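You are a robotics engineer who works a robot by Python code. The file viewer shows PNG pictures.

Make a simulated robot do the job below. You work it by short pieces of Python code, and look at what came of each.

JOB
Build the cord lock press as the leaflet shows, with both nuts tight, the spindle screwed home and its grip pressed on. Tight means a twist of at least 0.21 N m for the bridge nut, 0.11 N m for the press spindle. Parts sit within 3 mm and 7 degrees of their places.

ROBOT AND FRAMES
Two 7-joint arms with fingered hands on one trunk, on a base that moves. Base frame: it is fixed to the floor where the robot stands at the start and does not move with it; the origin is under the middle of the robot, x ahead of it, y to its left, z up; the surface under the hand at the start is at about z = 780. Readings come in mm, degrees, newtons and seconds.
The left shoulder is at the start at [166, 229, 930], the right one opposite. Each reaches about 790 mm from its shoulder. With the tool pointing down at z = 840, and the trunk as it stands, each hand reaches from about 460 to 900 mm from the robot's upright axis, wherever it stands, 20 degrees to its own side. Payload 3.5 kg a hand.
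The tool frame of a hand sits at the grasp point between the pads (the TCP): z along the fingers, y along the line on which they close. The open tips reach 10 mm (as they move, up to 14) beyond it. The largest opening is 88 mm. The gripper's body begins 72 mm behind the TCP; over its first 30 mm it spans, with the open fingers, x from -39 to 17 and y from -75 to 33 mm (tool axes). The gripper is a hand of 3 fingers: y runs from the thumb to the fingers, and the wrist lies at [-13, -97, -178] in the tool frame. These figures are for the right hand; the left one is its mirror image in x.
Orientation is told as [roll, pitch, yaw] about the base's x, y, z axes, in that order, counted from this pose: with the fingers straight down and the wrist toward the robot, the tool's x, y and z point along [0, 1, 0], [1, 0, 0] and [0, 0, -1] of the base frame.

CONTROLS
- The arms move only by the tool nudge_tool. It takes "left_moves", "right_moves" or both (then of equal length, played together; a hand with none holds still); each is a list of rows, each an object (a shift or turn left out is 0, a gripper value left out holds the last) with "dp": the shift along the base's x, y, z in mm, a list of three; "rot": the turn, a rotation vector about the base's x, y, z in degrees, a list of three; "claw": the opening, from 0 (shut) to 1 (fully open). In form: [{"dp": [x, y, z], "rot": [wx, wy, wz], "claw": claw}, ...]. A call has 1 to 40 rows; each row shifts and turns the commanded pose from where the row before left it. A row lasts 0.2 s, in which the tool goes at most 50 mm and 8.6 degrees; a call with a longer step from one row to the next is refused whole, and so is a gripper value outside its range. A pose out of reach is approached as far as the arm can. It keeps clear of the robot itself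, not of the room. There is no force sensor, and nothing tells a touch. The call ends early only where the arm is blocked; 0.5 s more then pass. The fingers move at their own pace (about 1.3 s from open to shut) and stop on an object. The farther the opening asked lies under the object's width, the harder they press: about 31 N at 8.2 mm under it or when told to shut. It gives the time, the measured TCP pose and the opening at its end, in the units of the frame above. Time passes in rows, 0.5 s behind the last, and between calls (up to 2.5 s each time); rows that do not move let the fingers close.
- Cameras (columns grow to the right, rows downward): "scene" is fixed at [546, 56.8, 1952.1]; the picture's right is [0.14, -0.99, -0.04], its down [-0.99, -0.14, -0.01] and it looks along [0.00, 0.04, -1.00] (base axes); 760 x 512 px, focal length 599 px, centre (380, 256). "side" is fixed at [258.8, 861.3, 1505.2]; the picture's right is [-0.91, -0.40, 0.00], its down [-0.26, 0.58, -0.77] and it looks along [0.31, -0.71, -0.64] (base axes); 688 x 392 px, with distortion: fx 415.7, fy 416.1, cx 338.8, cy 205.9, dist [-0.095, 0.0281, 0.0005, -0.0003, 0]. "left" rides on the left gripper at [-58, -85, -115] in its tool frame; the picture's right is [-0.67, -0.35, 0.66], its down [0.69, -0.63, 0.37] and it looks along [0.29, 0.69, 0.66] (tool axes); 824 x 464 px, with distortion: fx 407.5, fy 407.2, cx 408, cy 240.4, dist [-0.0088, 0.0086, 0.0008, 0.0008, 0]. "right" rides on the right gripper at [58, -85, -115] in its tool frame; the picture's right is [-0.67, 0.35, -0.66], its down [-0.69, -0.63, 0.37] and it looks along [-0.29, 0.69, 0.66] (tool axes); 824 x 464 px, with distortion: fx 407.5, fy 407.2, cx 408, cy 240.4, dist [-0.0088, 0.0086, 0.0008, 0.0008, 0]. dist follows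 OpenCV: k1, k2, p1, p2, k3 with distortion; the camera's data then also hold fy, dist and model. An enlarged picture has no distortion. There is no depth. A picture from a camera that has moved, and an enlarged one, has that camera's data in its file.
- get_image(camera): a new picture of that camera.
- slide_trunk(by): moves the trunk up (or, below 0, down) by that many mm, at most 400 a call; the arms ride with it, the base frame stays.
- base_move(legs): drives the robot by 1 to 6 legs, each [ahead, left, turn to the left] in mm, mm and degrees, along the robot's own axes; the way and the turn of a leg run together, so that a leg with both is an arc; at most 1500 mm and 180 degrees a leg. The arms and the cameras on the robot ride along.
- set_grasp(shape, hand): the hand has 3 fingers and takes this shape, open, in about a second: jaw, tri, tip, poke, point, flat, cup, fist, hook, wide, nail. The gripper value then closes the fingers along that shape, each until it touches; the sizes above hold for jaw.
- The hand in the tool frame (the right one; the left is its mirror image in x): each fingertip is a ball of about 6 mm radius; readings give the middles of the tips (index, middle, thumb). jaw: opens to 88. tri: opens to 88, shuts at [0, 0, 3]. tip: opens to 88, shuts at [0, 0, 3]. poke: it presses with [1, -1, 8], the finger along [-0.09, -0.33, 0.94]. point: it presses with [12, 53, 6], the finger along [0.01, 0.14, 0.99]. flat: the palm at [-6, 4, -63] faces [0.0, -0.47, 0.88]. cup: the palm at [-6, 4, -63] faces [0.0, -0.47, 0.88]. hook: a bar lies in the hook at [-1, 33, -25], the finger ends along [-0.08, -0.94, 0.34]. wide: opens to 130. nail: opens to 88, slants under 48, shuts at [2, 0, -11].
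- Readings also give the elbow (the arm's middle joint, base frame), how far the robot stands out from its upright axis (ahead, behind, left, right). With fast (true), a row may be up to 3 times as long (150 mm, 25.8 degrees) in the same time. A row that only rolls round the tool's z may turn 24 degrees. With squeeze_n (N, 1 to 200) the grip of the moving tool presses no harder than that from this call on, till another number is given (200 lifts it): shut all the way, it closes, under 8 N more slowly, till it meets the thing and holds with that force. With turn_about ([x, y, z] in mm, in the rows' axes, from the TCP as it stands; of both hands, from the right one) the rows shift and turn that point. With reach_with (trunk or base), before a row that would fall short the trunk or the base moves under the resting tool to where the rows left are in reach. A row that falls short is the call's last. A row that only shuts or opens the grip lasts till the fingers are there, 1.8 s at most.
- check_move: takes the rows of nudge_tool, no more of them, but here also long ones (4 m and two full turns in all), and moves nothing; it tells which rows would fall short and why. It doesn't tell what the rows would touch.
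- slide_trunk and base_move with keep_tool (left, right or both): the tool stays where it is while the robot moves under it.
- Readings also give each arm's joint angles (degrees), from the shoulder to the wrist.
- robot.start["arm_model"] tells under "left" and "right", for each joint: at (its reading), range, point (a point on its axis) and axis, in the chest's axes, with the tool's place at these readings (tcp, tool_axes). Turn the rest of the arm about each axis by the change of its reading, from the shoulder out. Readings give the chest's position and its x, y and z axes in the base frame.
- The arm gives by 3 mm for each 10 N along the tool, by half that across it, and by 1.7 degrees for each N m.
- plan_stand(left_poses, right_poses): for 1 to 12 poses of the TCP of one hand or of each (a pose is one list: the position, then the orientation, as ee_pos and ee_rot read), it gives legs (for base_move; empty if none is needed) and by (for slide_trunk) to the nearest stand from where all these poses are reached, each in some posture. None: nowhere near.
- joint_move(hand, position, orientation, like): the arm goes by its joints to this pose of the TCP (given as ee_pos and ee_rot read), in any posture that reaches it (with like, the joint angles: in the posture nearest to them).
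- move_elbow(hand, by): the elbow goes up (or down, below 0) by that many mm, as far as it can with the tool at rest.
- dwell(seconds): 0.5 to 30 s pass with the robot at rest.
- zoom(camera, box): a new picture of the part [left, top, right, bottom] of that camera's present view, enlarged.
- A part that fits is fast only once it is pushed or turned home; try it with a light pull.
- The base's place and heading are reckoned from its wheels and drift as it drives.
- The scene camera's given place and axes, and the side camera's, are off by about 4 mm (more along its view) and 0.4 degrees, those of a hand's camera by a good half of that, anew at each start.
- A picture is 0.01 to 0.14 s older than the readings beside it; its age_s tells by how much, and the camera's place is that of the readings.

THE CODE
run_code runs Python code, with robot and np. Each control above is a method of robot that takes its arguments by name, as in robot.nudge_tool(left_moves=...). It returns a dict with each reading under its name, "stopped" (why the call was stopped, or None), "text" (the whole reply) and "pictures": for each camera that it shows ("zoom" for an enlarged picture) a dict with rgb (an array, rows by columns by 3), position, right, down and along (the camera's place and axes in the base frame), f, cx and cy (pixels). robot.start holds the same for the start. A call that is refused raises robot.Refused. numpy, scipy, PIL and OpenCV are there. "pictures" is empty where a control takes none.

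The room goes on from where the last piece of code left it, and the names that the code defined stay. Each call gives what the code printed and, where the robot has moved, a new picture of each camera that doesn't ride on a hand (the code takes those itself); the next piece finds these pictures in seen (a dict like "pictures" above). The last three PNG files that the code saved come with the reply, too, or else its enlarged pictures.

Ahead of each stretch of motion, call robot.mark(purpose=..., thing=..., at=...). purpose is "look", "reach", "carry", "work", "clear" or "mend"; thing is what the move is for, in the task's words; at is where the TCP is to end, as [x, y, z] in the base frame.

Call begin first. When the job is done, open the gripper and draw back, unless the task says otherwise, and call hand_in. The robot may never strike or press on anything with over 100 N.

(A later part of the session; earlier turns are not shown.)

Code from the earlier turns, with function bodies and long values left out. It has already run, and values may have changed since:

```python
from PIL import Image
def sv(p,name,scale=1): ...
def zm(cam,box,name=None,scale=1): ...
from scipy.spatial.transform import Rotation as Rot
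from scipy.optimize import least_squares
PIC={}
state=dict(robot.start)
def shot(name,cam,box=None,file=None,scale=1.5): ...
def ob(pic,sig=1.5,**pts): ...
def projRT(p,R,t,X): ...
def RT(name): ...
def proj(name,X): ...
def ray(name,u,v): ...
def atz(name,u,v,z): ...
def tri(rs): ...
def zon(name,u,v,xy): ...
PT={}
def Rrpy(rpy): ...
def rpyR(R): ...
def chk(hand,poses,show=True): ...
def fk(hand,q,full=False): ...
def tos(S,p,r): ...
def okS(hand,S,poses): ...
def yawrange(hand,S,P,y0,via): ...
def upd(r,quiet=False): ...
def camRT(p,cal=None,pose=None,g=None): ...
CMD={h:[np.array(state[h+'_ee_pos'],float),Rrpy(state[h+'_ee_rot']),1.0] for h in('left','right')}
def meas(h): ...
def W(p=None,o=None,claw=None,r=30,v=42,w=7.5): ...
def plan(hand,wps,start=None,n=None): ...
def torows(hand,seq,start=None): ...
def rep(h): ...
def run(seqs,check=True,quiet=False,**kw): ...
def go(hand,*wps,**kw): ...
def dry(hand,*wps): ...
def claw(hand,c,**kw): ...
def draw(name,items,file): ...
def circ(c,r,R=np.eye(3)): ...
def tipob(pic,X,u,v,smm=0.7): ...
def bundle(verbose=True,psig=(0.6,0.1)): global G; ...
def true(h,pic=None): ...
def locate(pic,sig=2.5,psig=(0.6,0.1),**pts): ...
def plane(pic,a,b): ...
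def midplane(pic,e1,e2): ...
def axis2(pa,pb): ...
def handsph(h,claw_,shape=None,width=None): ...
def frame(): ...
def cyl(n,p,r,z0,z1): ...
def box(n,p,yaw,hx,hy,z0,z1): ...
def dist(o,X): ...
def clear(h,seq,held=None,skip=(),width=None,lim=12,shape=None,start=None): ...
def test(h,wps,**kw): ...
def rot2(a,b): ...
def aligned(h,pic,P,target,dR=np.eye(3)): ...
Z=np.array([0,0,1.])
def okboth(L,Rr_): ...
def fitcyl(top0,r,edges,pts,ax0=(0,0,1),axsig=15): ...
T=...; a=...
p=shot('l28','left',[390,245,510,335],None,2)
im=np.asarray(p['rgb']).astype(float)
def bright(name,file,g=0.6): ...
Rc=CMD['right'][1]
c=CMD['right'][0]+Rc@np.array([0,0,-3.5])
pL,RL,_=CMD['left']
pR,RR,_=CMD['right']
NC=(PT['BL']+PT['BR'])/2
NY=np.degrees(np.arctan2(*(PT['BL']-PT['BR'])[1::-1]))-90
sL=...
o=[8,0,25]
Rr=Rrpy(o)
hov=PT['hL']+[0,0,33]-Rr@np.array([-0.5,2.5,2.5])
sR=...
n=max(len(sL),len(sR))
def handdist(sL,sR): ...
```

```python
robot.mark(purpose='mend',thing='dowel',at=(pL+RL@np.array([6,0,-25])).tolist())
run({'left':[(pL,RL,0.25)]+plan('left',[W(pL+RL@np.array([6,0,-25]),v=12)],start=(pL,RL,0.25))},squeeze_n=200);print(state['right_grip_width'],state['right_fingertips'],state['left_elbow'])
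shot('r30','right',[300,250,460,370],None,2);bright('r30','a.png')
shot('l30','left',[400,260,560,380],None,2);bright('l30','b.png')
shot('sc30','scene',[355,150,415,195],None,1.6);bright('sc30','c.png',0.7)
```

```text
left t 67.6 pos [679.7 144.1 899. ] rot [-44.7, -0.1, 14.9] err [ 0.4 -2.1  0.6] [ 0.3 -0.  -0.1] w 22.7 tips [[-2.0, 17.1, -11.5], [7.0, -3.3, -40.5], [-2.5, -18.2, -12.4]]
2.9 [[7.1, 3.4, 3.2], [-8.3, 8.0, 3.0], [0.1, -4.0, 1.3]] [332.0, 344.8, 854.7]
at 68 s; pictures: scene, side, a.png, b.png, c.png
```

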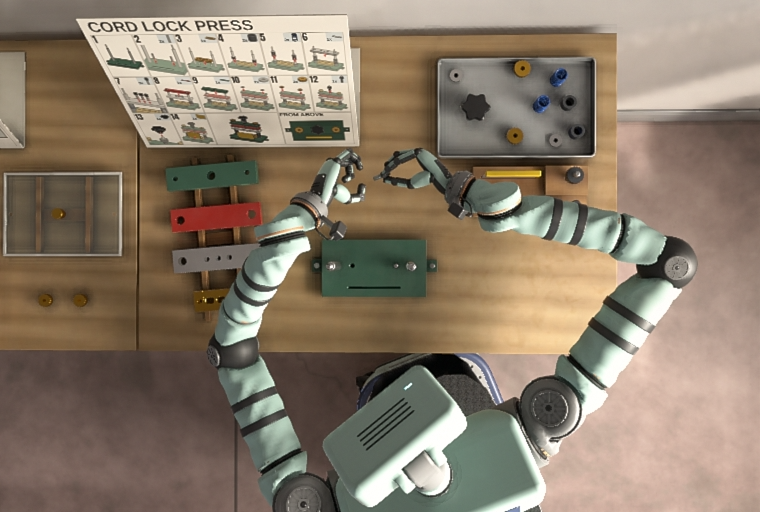

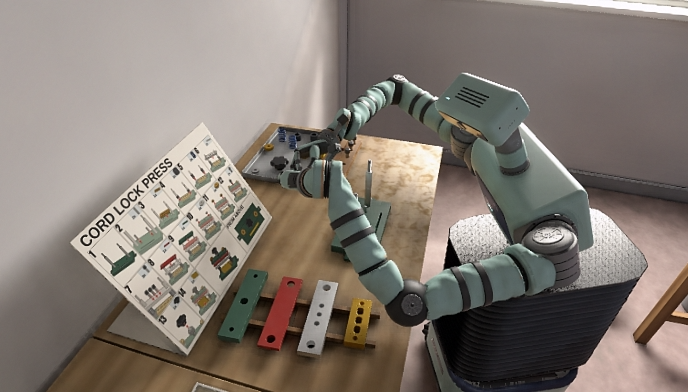

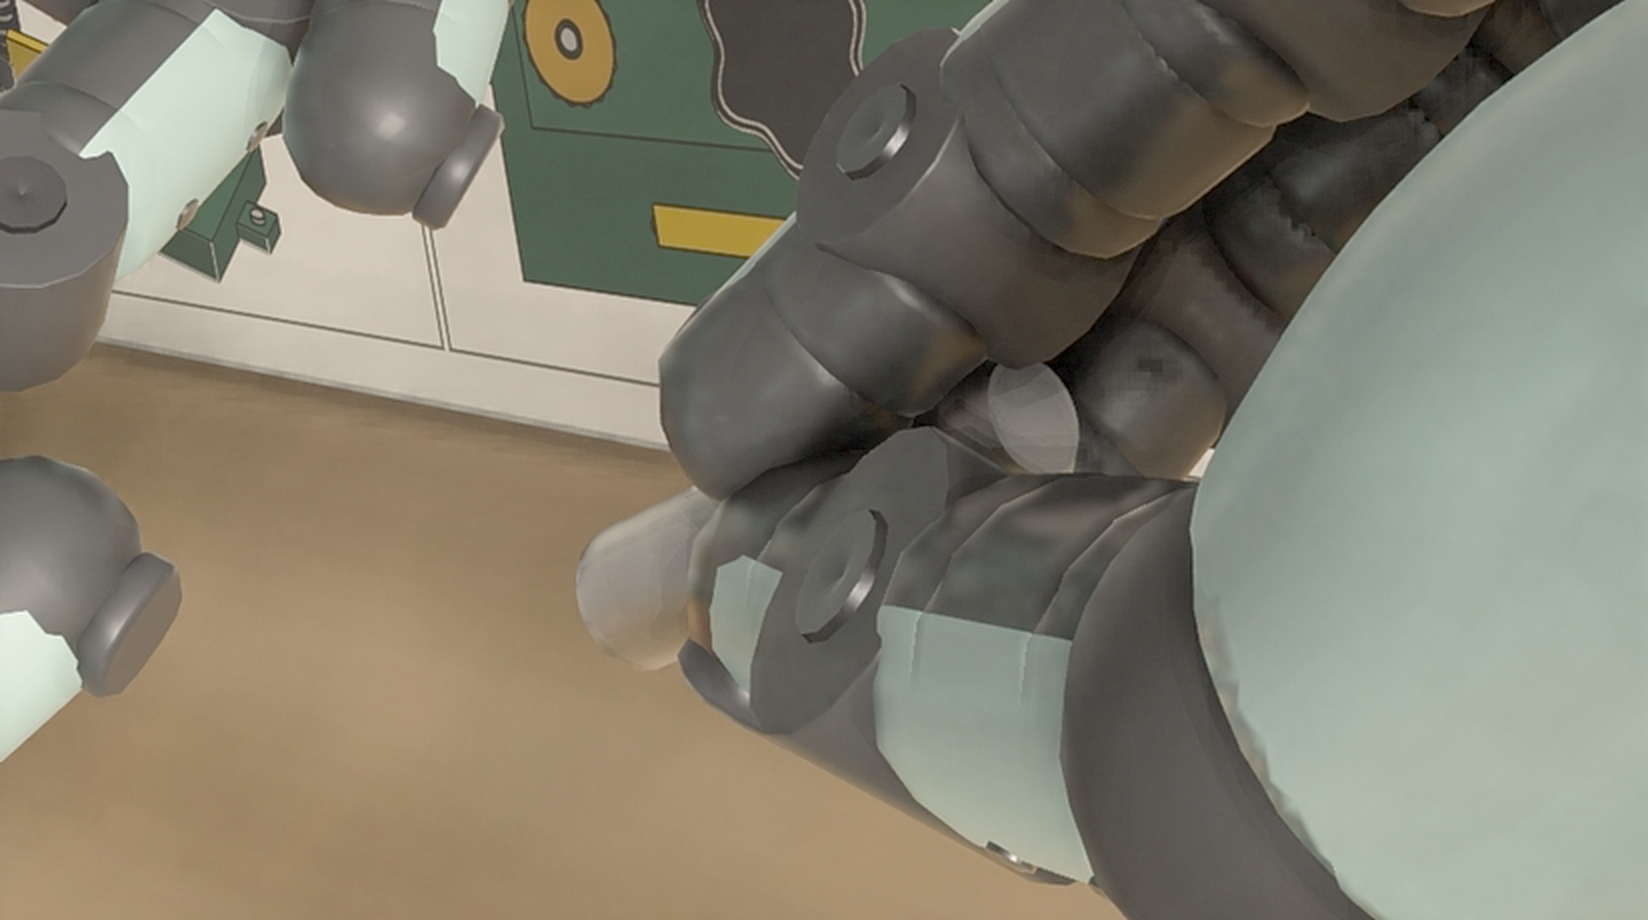

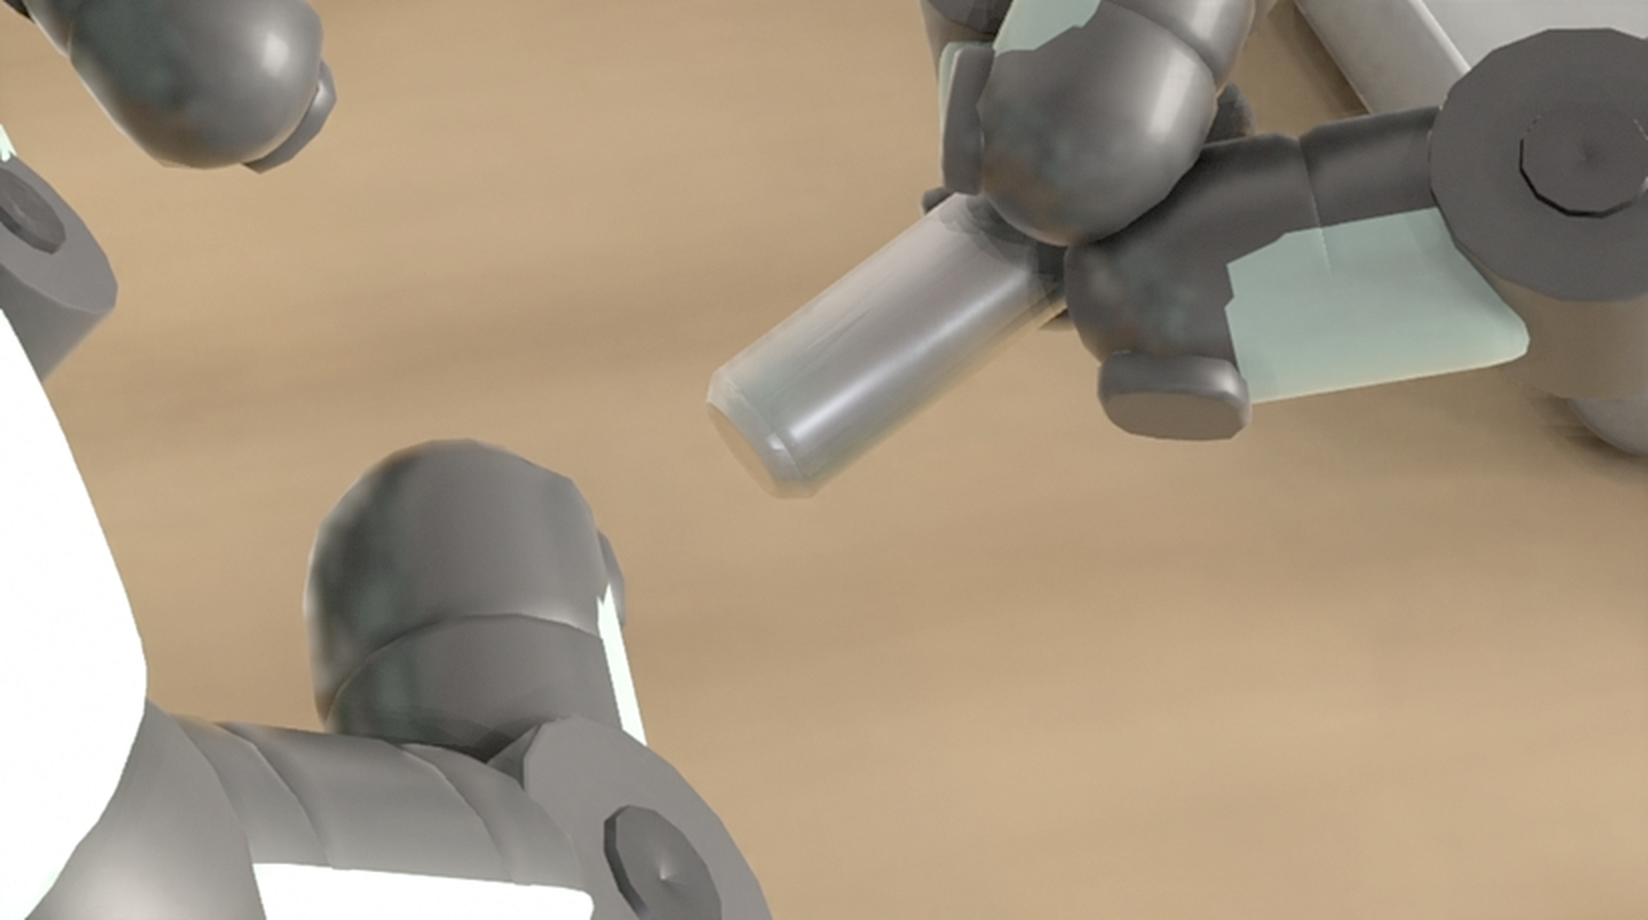

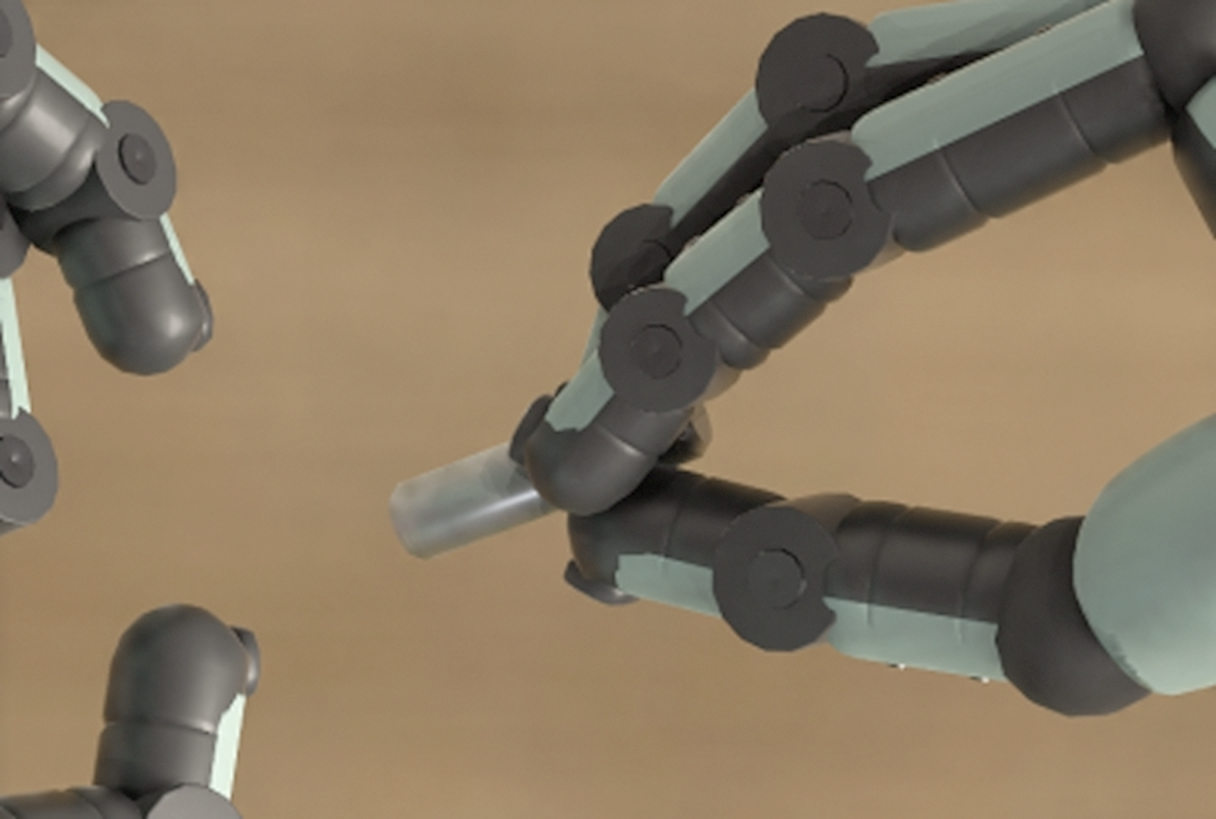

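```python
def fitcyl(top0,r,edges,pts,ax0=(0,0,1),axsig=15,loose=(),tsig=10):
    B=rot2(Z,np.array(ax0,float)/np.linalg.norm(ax0));loose=list(loose)
    def un(x):
        a=B@np.array([x[3],x[4],1.]);return x[:3],a/np.linalg.norm(a)
    def f(x):
        T0,a=un(x);res=[]
        off=lambda pic: x[5+3*loose.index(pic):8+3*loose.index(pic)] if pic in loose else 0
        for e in edges:
            pic,u,v,sg=e[:4];rr=e[4] if len(e)>4 else r
            T=T0+off(pic);t,d=ray(pic,u,v);n=np.cross(d,a);n/=np.linalg.norm(n);p=PIC[pic]
            res.append((abs((T-t)@n)-rr)/(sg*np.linalg.norm(T-t)/p['f']/p['scale']))
        for pic,u,v,dep,sg in pts: res+=list((proj(pic,T0+off(pic)-dep*a)[0]-[u,v])/sg)
        nn[0]=len(res)
        res+=list(x[3:5]/np.radians(axsig));res+=list((T0-top0)/tsig);res+=list(x[5:]/1.2)
        return np.array(res)
    nn=[0];s=least_squares(f,np.r_[top0,0,0,np.zeros(3*len(loose))]);T,a=un(s.x);sd=np.sqrt(np.diag(np.linalg.inv(s.jac.T@s.jac)))
    print('top',T.round(2),'axis',a.round(3),'tilt xy',np.degrees(np.arctan2(a[:2],a[2])).round(1),'sd',sd[:3].round(2),np.degrees(sd[3:5]).round(1),'res',s.fun[:nn[0]].round(1),'off',s.x[5:].round(1));return T,a
T,a=fitcyl(T,4,[('r30',612,527,3),('r30',695,487,3),('r30',665,667,4),('l30',722,366,3),('l30',945,199,3),('l30',818,488,3),('l30',1060,308,3),('sc30',403,481,2),('sc30',505,443,2),('sc30',428,556,2),('sc30',550,513,2)],[('r30',1034,417,0,4),('l30',745,447,32,4),('sc30',408,521,32,4)],ax0=a,loose=['l30','sc30'])
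pr,Rr=meas('right');HP=Rr.T@(T-32*a-pr);HA=Rr.T@a;print('foot in tool',HP,'axis',HA,'top',Rr.T@(T-pr))
draw('r30',[(circ(T-31*a,4,rot2(Z,a)),'yellow'),(circ(T-32*a,3,rot2(Z,a)),'yellow'),(circ(T,3,rot2(Z,a)),'red')],'a.png')
for yaw in(-10,0,8,25,40,55):
    R1=Rrpy([0,0,yaw]);R1=rot2(R1@HA,Z)@R1;pp=PT['hL']+[0,0,-12]-R1@HP
    print(yaw,rpyR(R1).round(1),end=' ');clear('right',[(pp,R1,0)],width=2,start=(pp+[0,0,40],R1,0),lim=20)
```

```text
top [692.78 101.88 900.28] axis [ 0.404 -0.858  0.318] tilt xy [ 51.8 -69.7] sd [0.41 0.76 0.7 ] [0.9 0.6] res [-0.  -0.1 -0.4 -0.6  0.3 -0.4 -0.4 -0.8 -0.6 -1.1 -0.4  0.1 -0.3 -0.4 -0.4 -0.1  0.2] off [ 0.9 -0.1  0.4  0.5 -0.5 -0. ]
foot in tool [-2.83205564  2.33474622 25.19039754] axis [-0.00806229  0.07779158 -0.99693704] top [-3.09004887  4.82407664 -6.71158788]
-10 [ -0.5  -4.5 -10. ] rows 1 near: {'colL': (0.5, 'palm', 0), 'studL': (4.5, 'palm', 0), 'base': (3.3, 'thumb', 0)}
0 [-0.5 -4.5  0. ] rows 1 near: {'colL': (0.2, 'palm', 0), 'studL': (4.2, 'palm', 0), 'base': (3.3, 'thumb', 0)}
8 [-0.5 -4.5  8. ] rows 1 near: {'colL': (-0.5, 'palm', 0), 'studL': (3.5, 'palm', 0), 'base': (3.3, 'thumb', 0)}
25 [-0.5 -4.5 25. ] rows 1 near: {'colL': (-1.3, 'palm', 0), 'studL': (2.7, 'palm', 0), 'base': (3.3, 'thumb', 0)}
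40 [-0.5 -4.5 40. ] rows 1 near: {'colL': (-1.6, 'index', 0), 'studL': (2.7, 'palm', 0), 'base': (3.3, 'thumb', 0)}
55 [-0.5 -4.5 55. ] rows 1 near: {'colL': (-6.4, 'index', 0), 'studL': (0.4, 'index', 0), 'base': (3.3, 'thumb', 0)}
at 68 s; pictures: a.png
```

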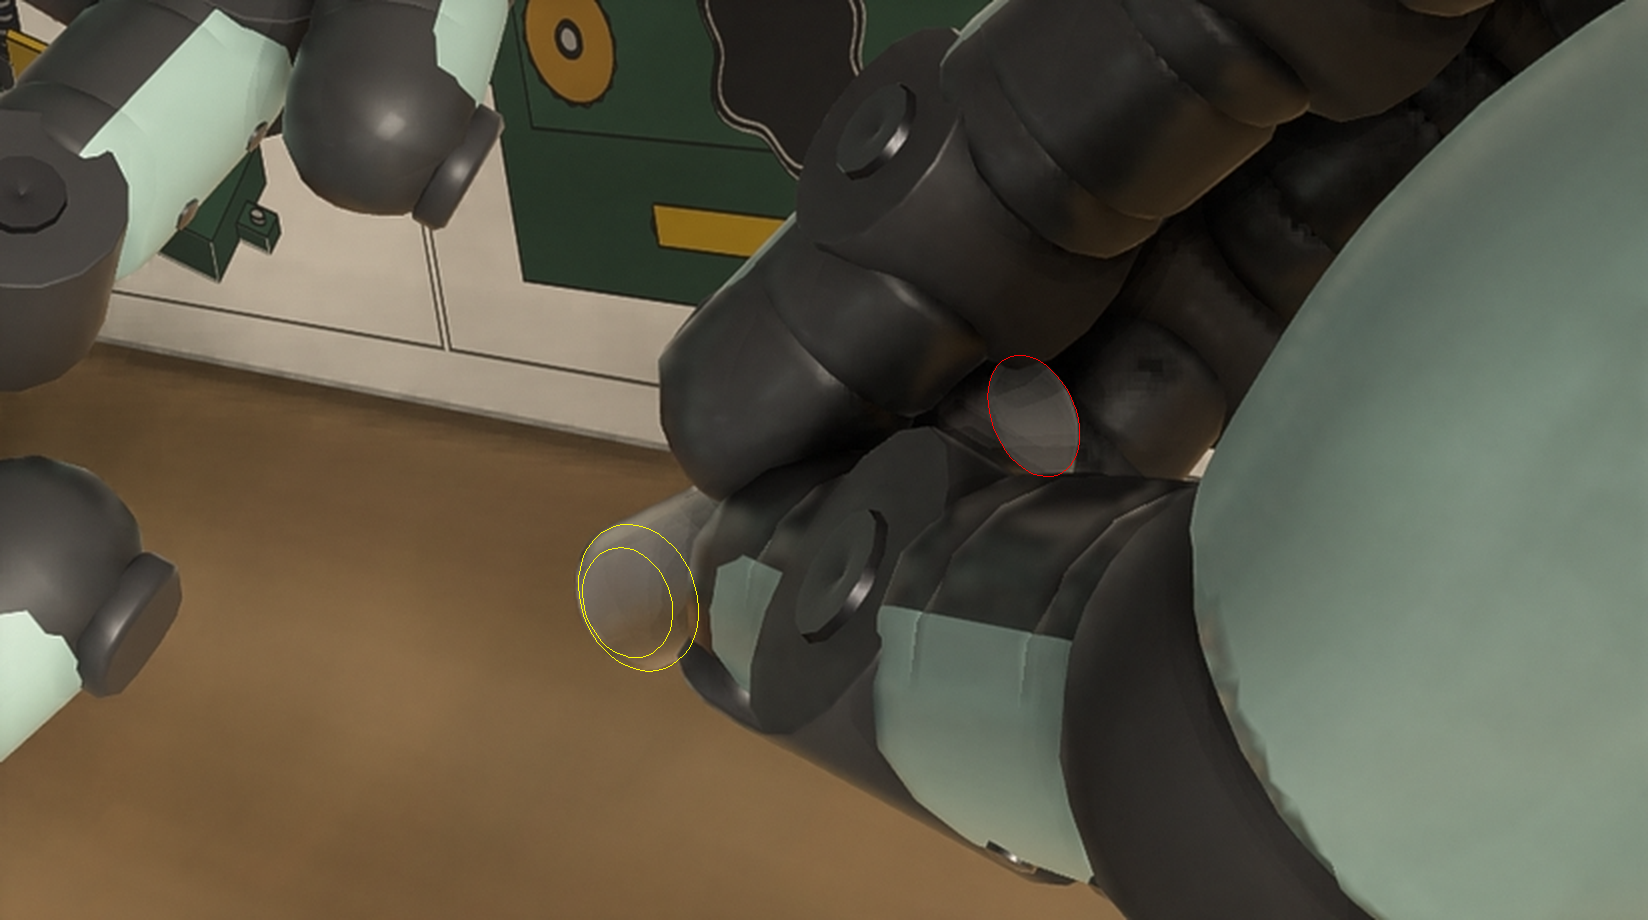

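```python
pL,RL,_=CMD['left'];pR,RR,_=CMD['right']
sL=plan('left',[W([620,270,960],[-22,0,15],r=50),W([450,370,900],[0,0,NY],r=40),W(NC+[0,0,50],claw=0.5,v=25)])
o=[4.5,-4.5,8];Rr=Rrpy(o);hov=PT['hL']+[0,0,8]-Rr@HP
sR=[(pR,RR,0.0)]*2+plan('right',[W([655,85,945],[40,0,18],v=28,r=40),W([595,110,950],o,v=30,r=30),W(hov+[22,-14,85],v=28,r=30),W(hov+[3,-6,35],v=22,r=15),W(hov,v=14)])
clear('left',sL,lim=25);clear('right',sR,lim=25,width=2);handdist(sL,sR)
print(okS('right',(0,0,0),[(q[0],rpyR(q[1])) for q in sR[::3]]+[(hov,o),(hov-[0,0,22],o)]))
robot.mark(purpose='carry',thing='dowel',at=(hov-[0,0,20]).tolist())
run({'left':sL,'right':sR},squeeze_n=10);print(state['left_elbow'],state['right_elbow'])
shot('r31','right',[100,150,540,464],None,2);bright('r31','a.png',0.8)
shot('r31a','right',[300,250,460,370],None,2);bright('r31a','b.png')
shot('sd31a','side',[335,205,385,245],'c.png',1.6)
```

```text
rows 13 near: {}
rows 21 near: {'colL': (8.1, 'index', 20), 'studL': (12.8, 'palm', 20), 'base': (23.4, 'thumb', 20)}
hands (93, 20, 'camera', 'camera')
ok
left t 72.8 pos [420.9 391.3 858. ] rot [0.3, -0.1, 13.1] err [ 1.2 -2.4  0.2] [ 0.3 -0.  -0.1] w 44.4 tips [[0.3, 28.8, -10.3], [7.0, -3.3, -40.5], [0.2, -28.6, -12.1]]
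right t 72.8 pos [515.3 154.2 830.7] rot [4.4, -4.5, 8.0] err [-0.7  1.1 -1.4] [-0.1 -0.  -0. ] w 0.1 tips [[6.8, 0.3, 2.2], [-8.4, 2.8, 2.2], [1.2, 1.5, -0.4]]
[92.2, 472.1, 892.6] [550.6, -123.9, 1093.7]
at 73 s; pictures: scene, side, a.png, b.png, c.png
```

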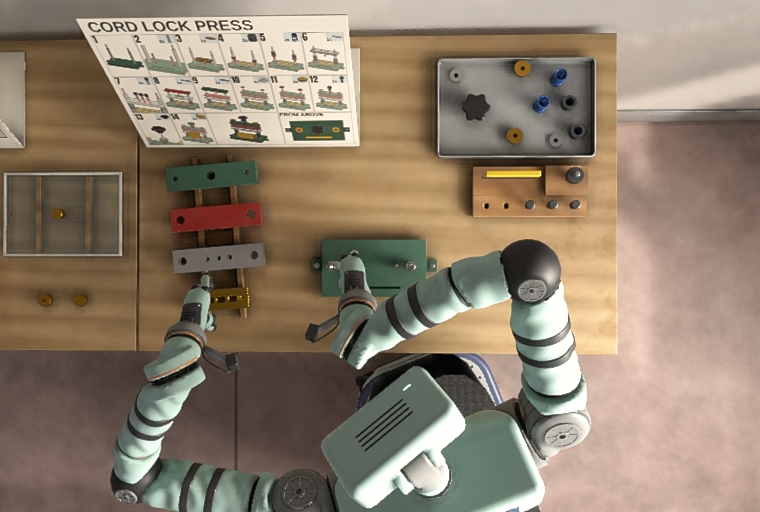

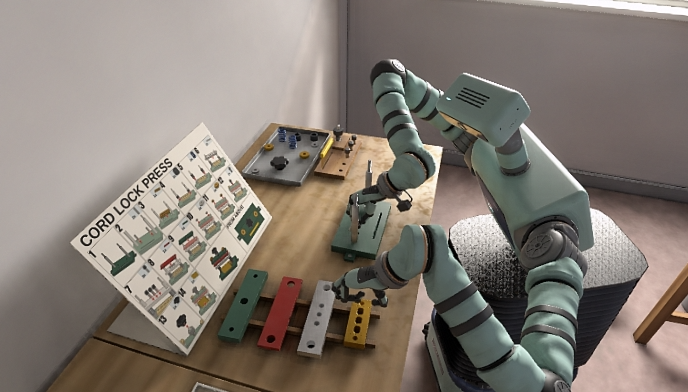

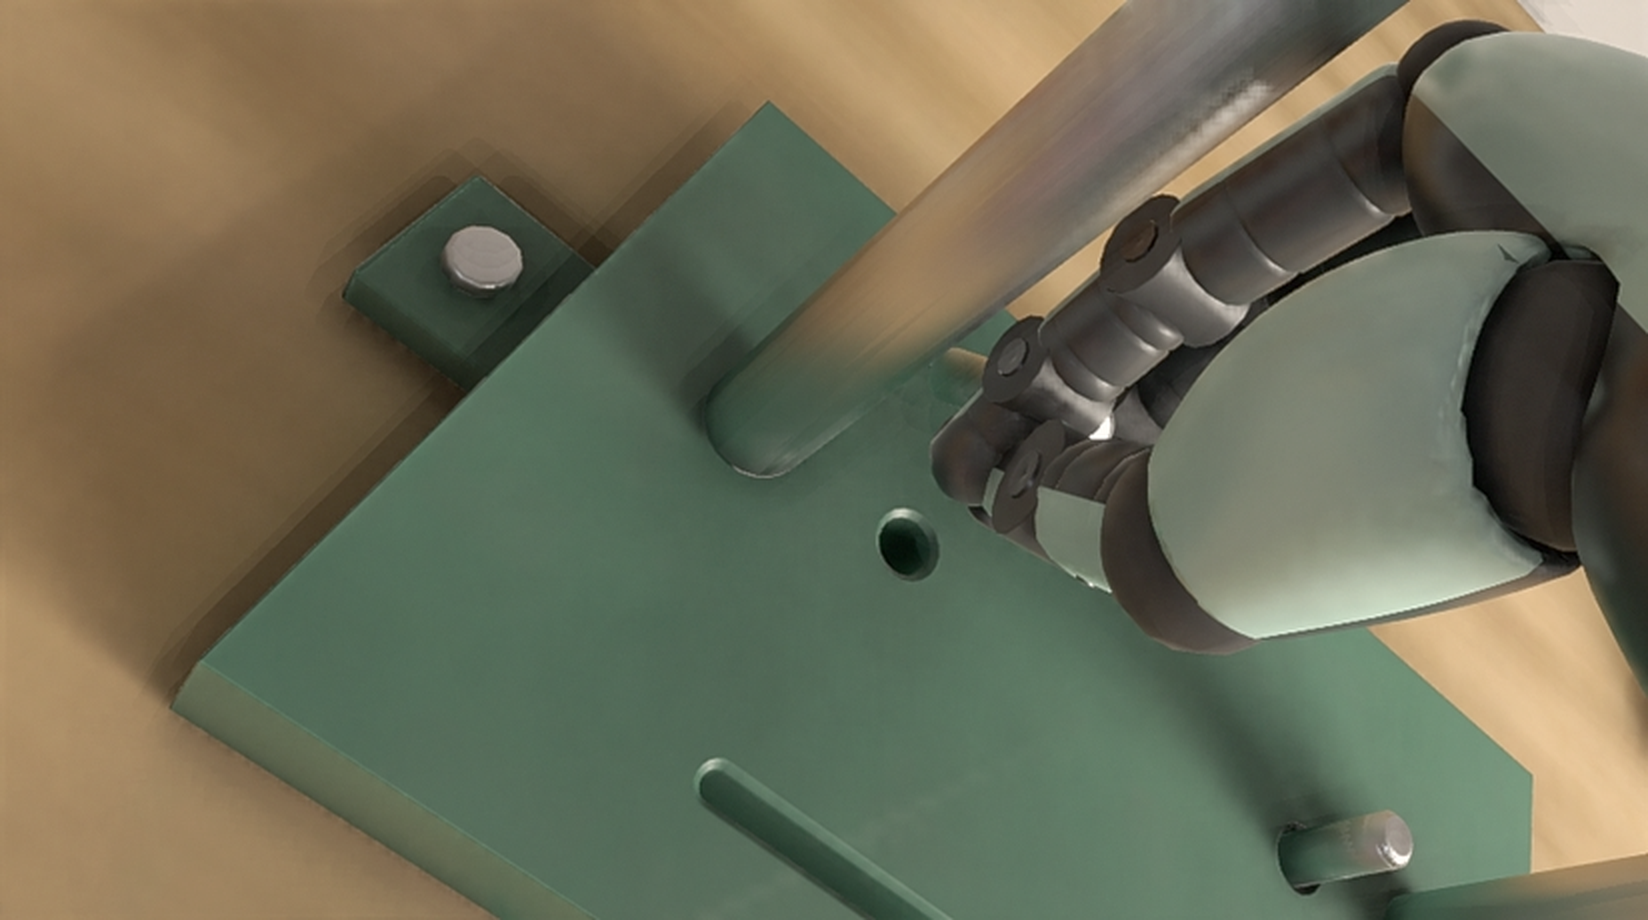

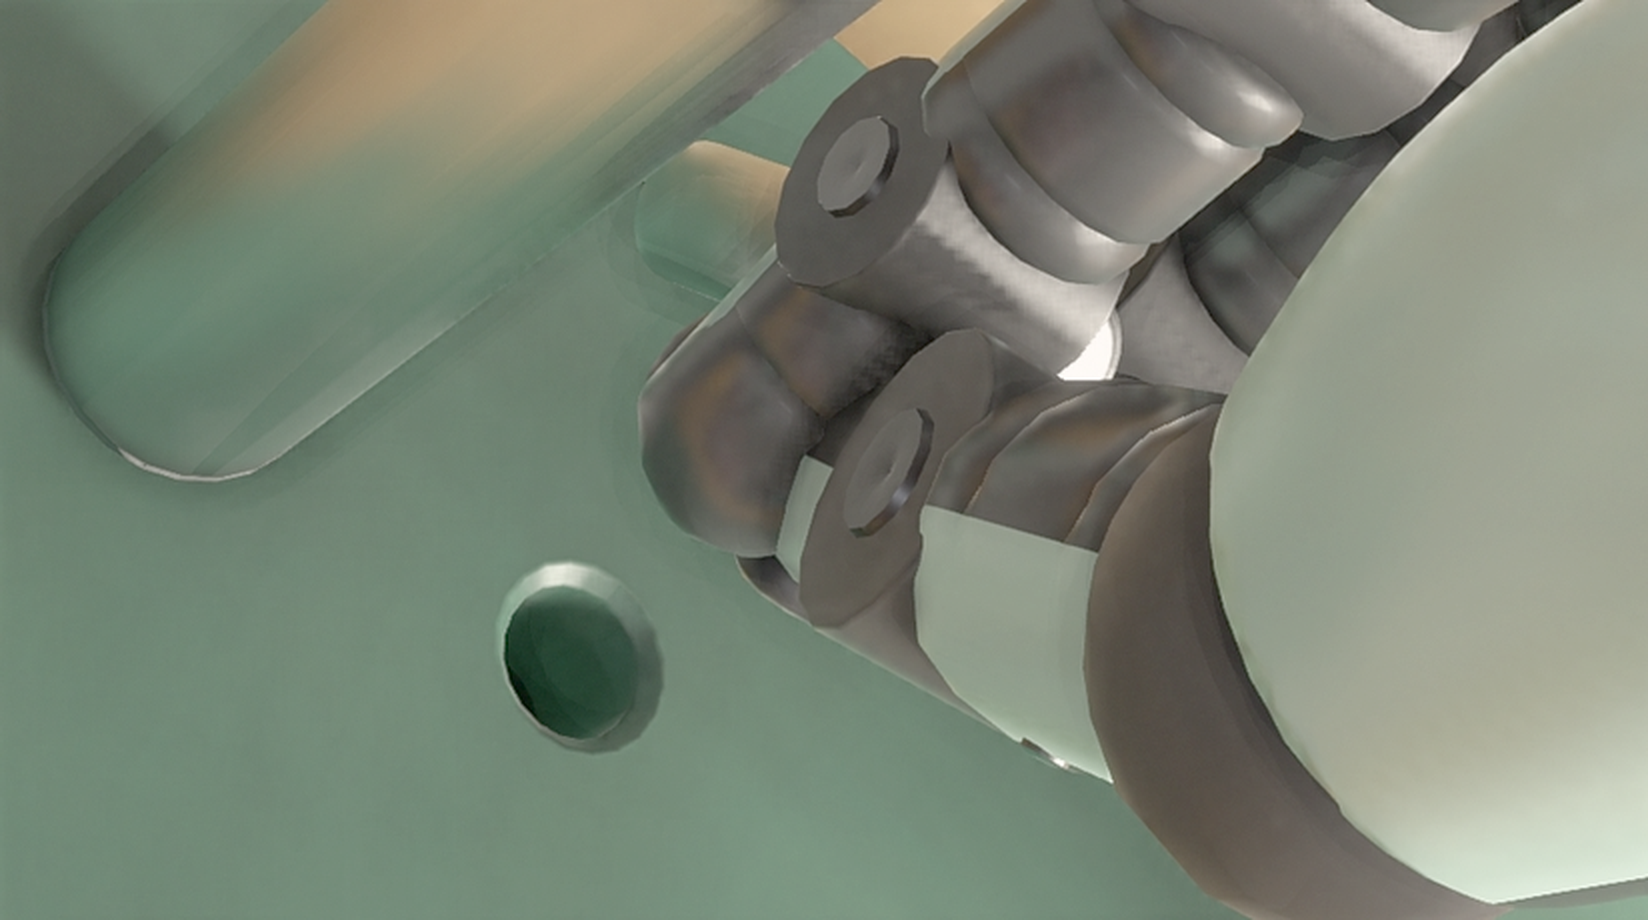

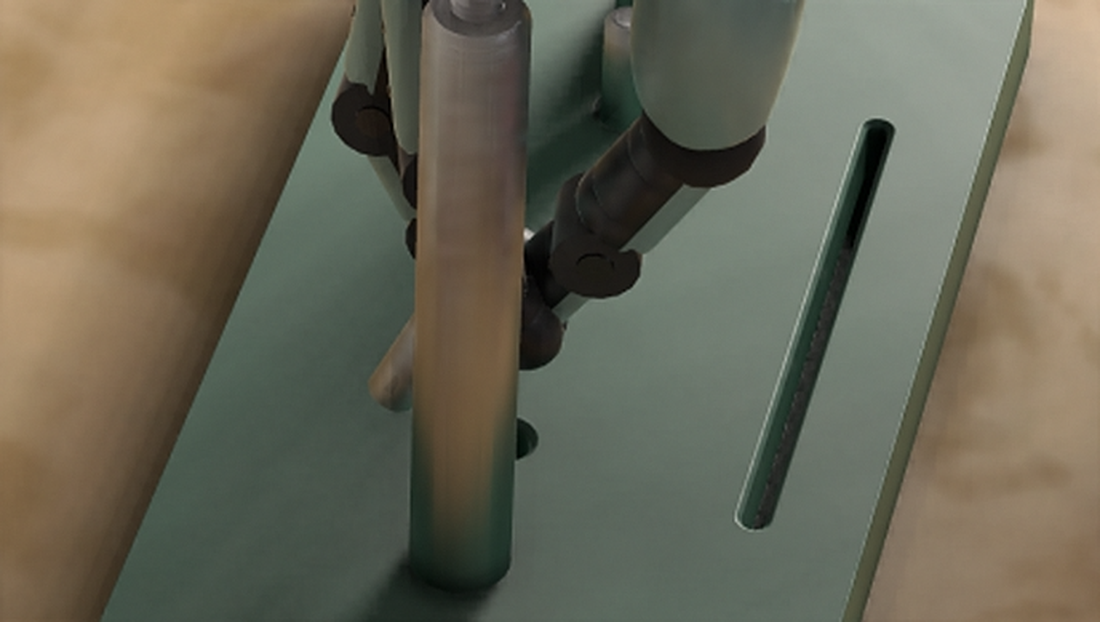

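```python
shot('sc31','scene',[325,240,385,285],None,1.6);bright('sc31','a.png',0.7)
shot('l31','left',None,'b.png',2)
shot('sd31b','side',[340,212,370,232],None,1.6);bright('sd31b','c.png',0.7)
```

```text
at 73 s; pictures: a.png, b.png, c.png
```

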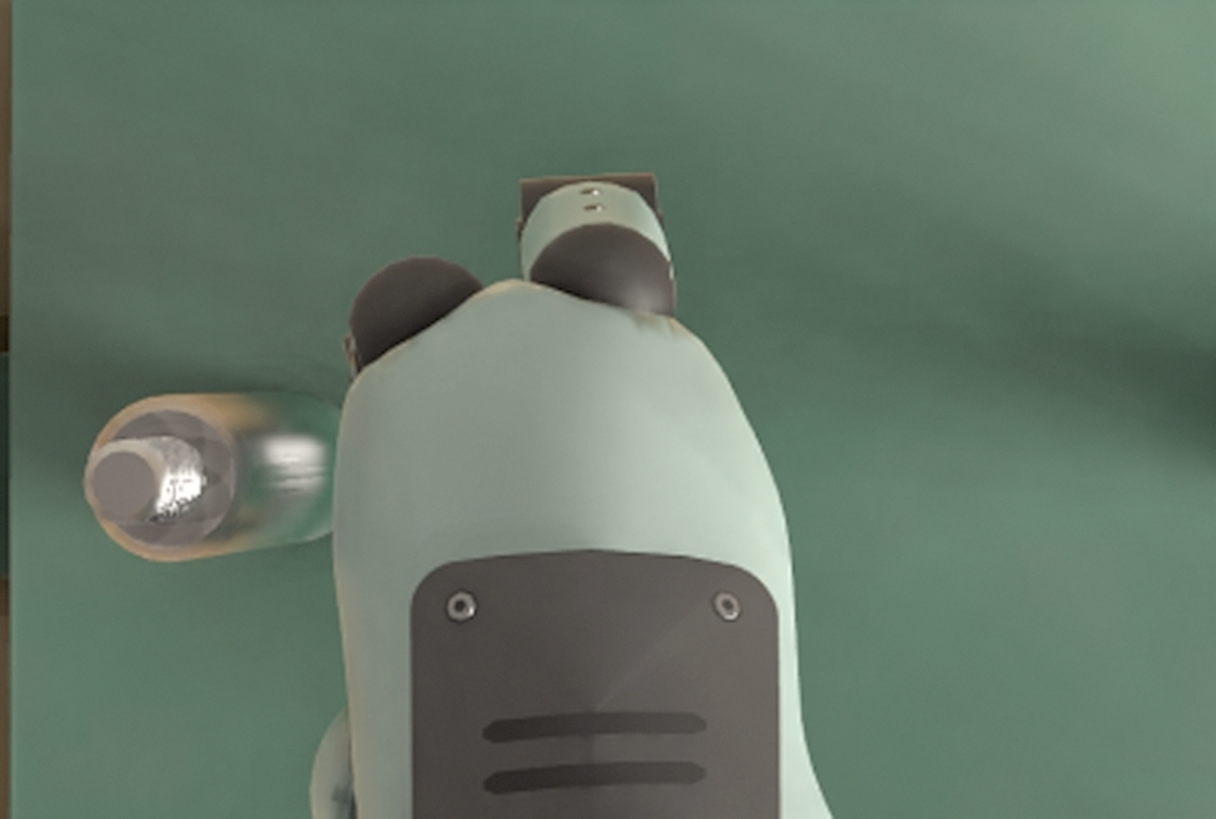

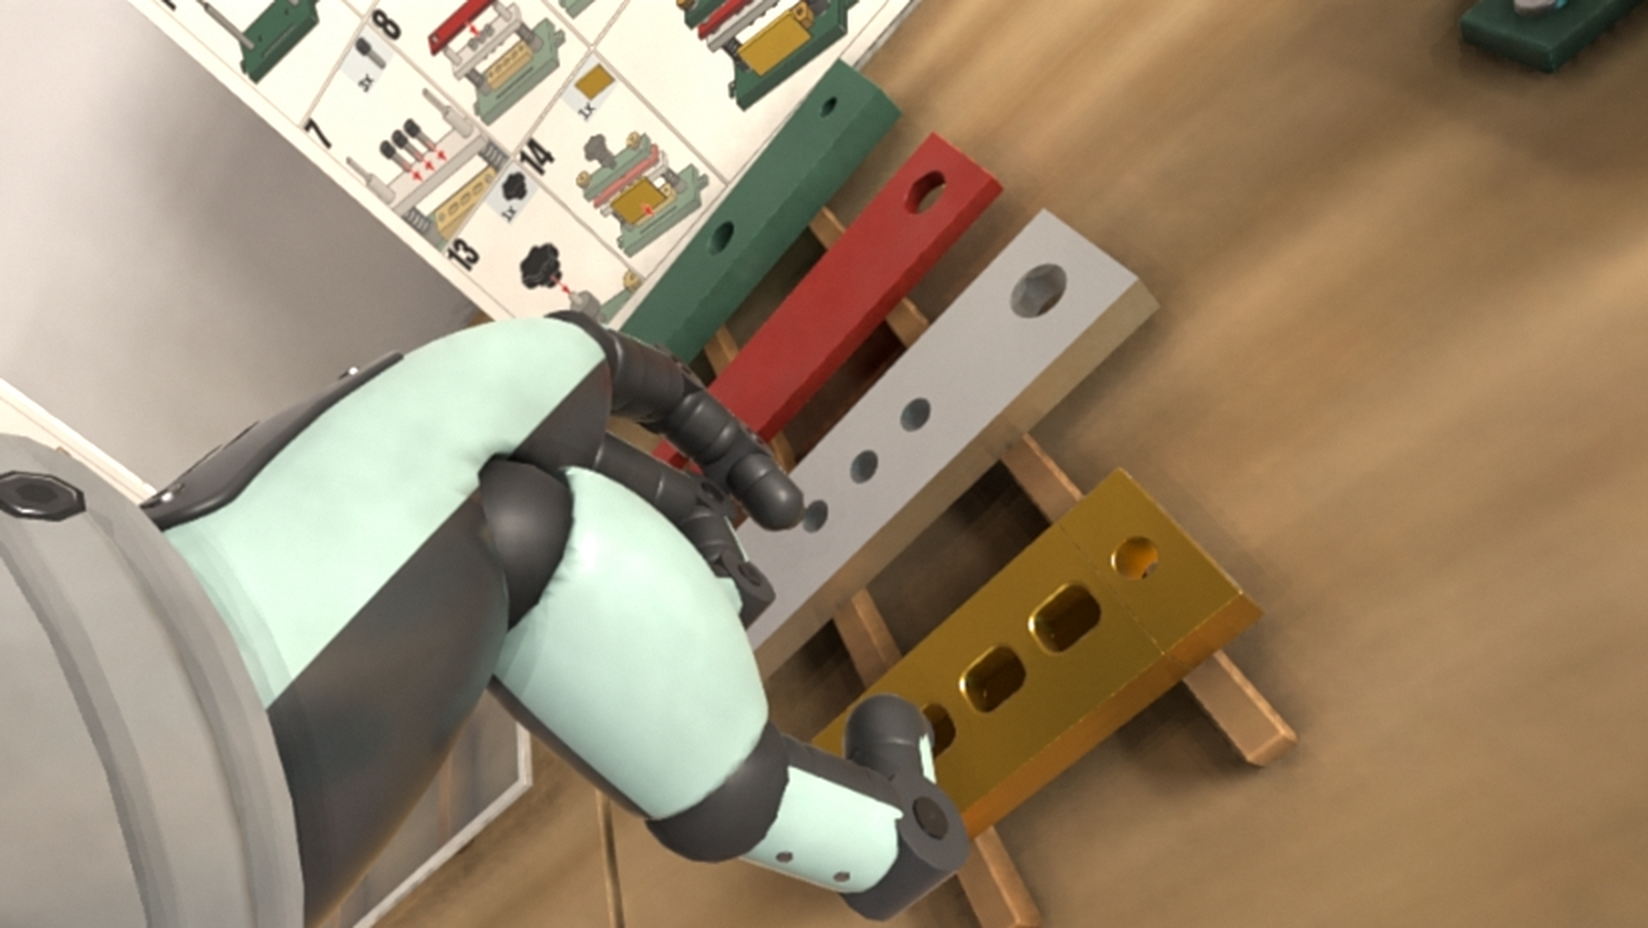

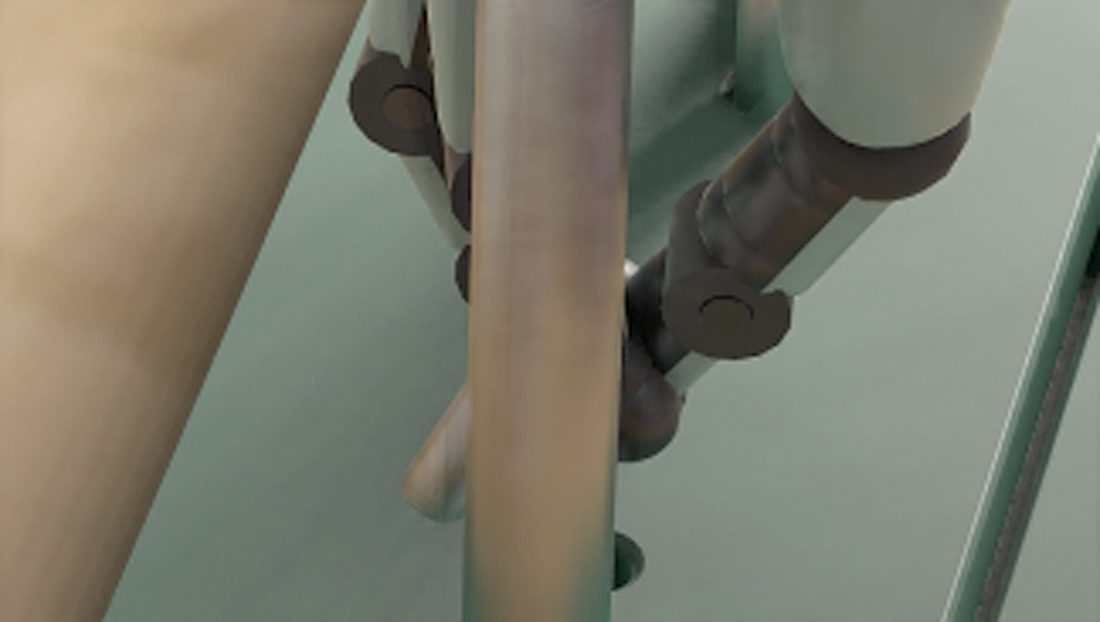

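```python
ob('r31',2.5,bFL=(769,100),bNL=(203,660),dR=(1395,838),gL=(484,256));ob('r31a',4,hL=(580,657))
locate('r31a',psig=(0.9,0.1))
F0=tri([ray('r31a',672,208),ray('sd31b',430,497)]);T0=tri([ray('r31a',1085,335),ray('sd31b',608,275)]);print(F0,T0,np.linalg.norm(F0-T0))
T,a=fitcyl(T0,4,[('r31a',710,141,3),('r31a',785,165,3),('r31a',655,275,3),('r31a',718,300,3),('sd31b',412,466,3),('sd31b',467,385,3)],[('r31a',1085,335,0,15),('sd31b',608,275,0,15),('sd31b',430,497,32,6),('r31a',672,208,32,10)],ax0=T0-F0)
pr,Rr=true('right','r31a');HP=Rr.T@(T-32*a-pr);HA=Rr.T@a;print('foot in tool',HP,'axis',HA,'top',Rr.T@(T-pr))
B=rot2(Z,a);draw('r31a',[(circ(T-31*a,4,B),'yellow'),(circ(T-32*a,3,B),'yellow'),(circ(T,3,B),'red'),(circ(T-a,4,B),'red')],'a.png')
draw('sd31b',[(circ(T-31*a,4,B),'yellow'),(circ(T-32*a,3,B),'yellow'),(circ(T,3,B),'red'),(circ(T-a,4,B),'red')],'b.png')
for yaw in(-10,8,25,40):
    R1=Rot.from_euler('z',yaw-8,degrees=True).as_matrix()@rot2(a,Z)@Rr;pp=PT['hL']+[0,0,-8]-R1@HP
    print(yaw,rpyR(R1).round(1),okS('right',(0,0,0),[(pp+[0,0,20],rpyR(R1)),(pp,rpyR(R1))]),end=' ');clear('right',[(pp,R1,0)],width=0,start=(pp+[0,0,40],R1,0),lim=20)
```

```text
locate [-0.52 -0.28  0.1 ] res [-0.3  1.4 -0.8  0.9  0.5 -1.1  0.8 -0.4  0.1 -0.5]
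[534.05876379 167.68645601 815.41335749] [520.00772605 154.00605715 843.46512598] 34.226987738361714
top [522.48 152.77 841.21] axis [-0.362 -0.459  0.811] tilt xy [-24.  -29.5] sd [0.65 0.72 0.61] [1.2 1.7] res [-0.2 -0.3 -0.3  0.1  0.3  0.  -0.6  0.7 -1.3 -0.3  0.5  0.8  1.1  0. ] off []
foot in tool [ 9.38429026 19.70460391 17.89755177] axis [-0.33927173 -0.35797372 -0.86991351] top [-1.47240514  8.24944482 -9.93968041]
-10 [-21.3  21.  -13.8] ok rows 1 near: {'colL': (-11.8, 'thumb', 0), 'studL': (-24.4, 'wrist', 0), 'base': (5.7, 'index', 0)}
8 [-21.3  21.    4.2] ok rows 1 near: {'colL': (-9.3, 'palm', 0), 'studL': (-18.6, 'wrist', 0), 'base': (5.7, 'index', 0)}
25 [-21.3  21.   21.2] ok rows 1 near: {'colL': (-12.9, 'palm', 0), 'studL': (-11.4, 'wrist', 0), 'base': (5.7, 'index', 0)}
40 [-21.3  21.   36.2] ok rows 1 near: {'colL': (-13.4, 'palm', 0), 'studL': (-9.4, 'palm', 0), 'base': (5.7, 'index', 0)}
at 73 s; pictures: scene, side, a.png, b.png
```

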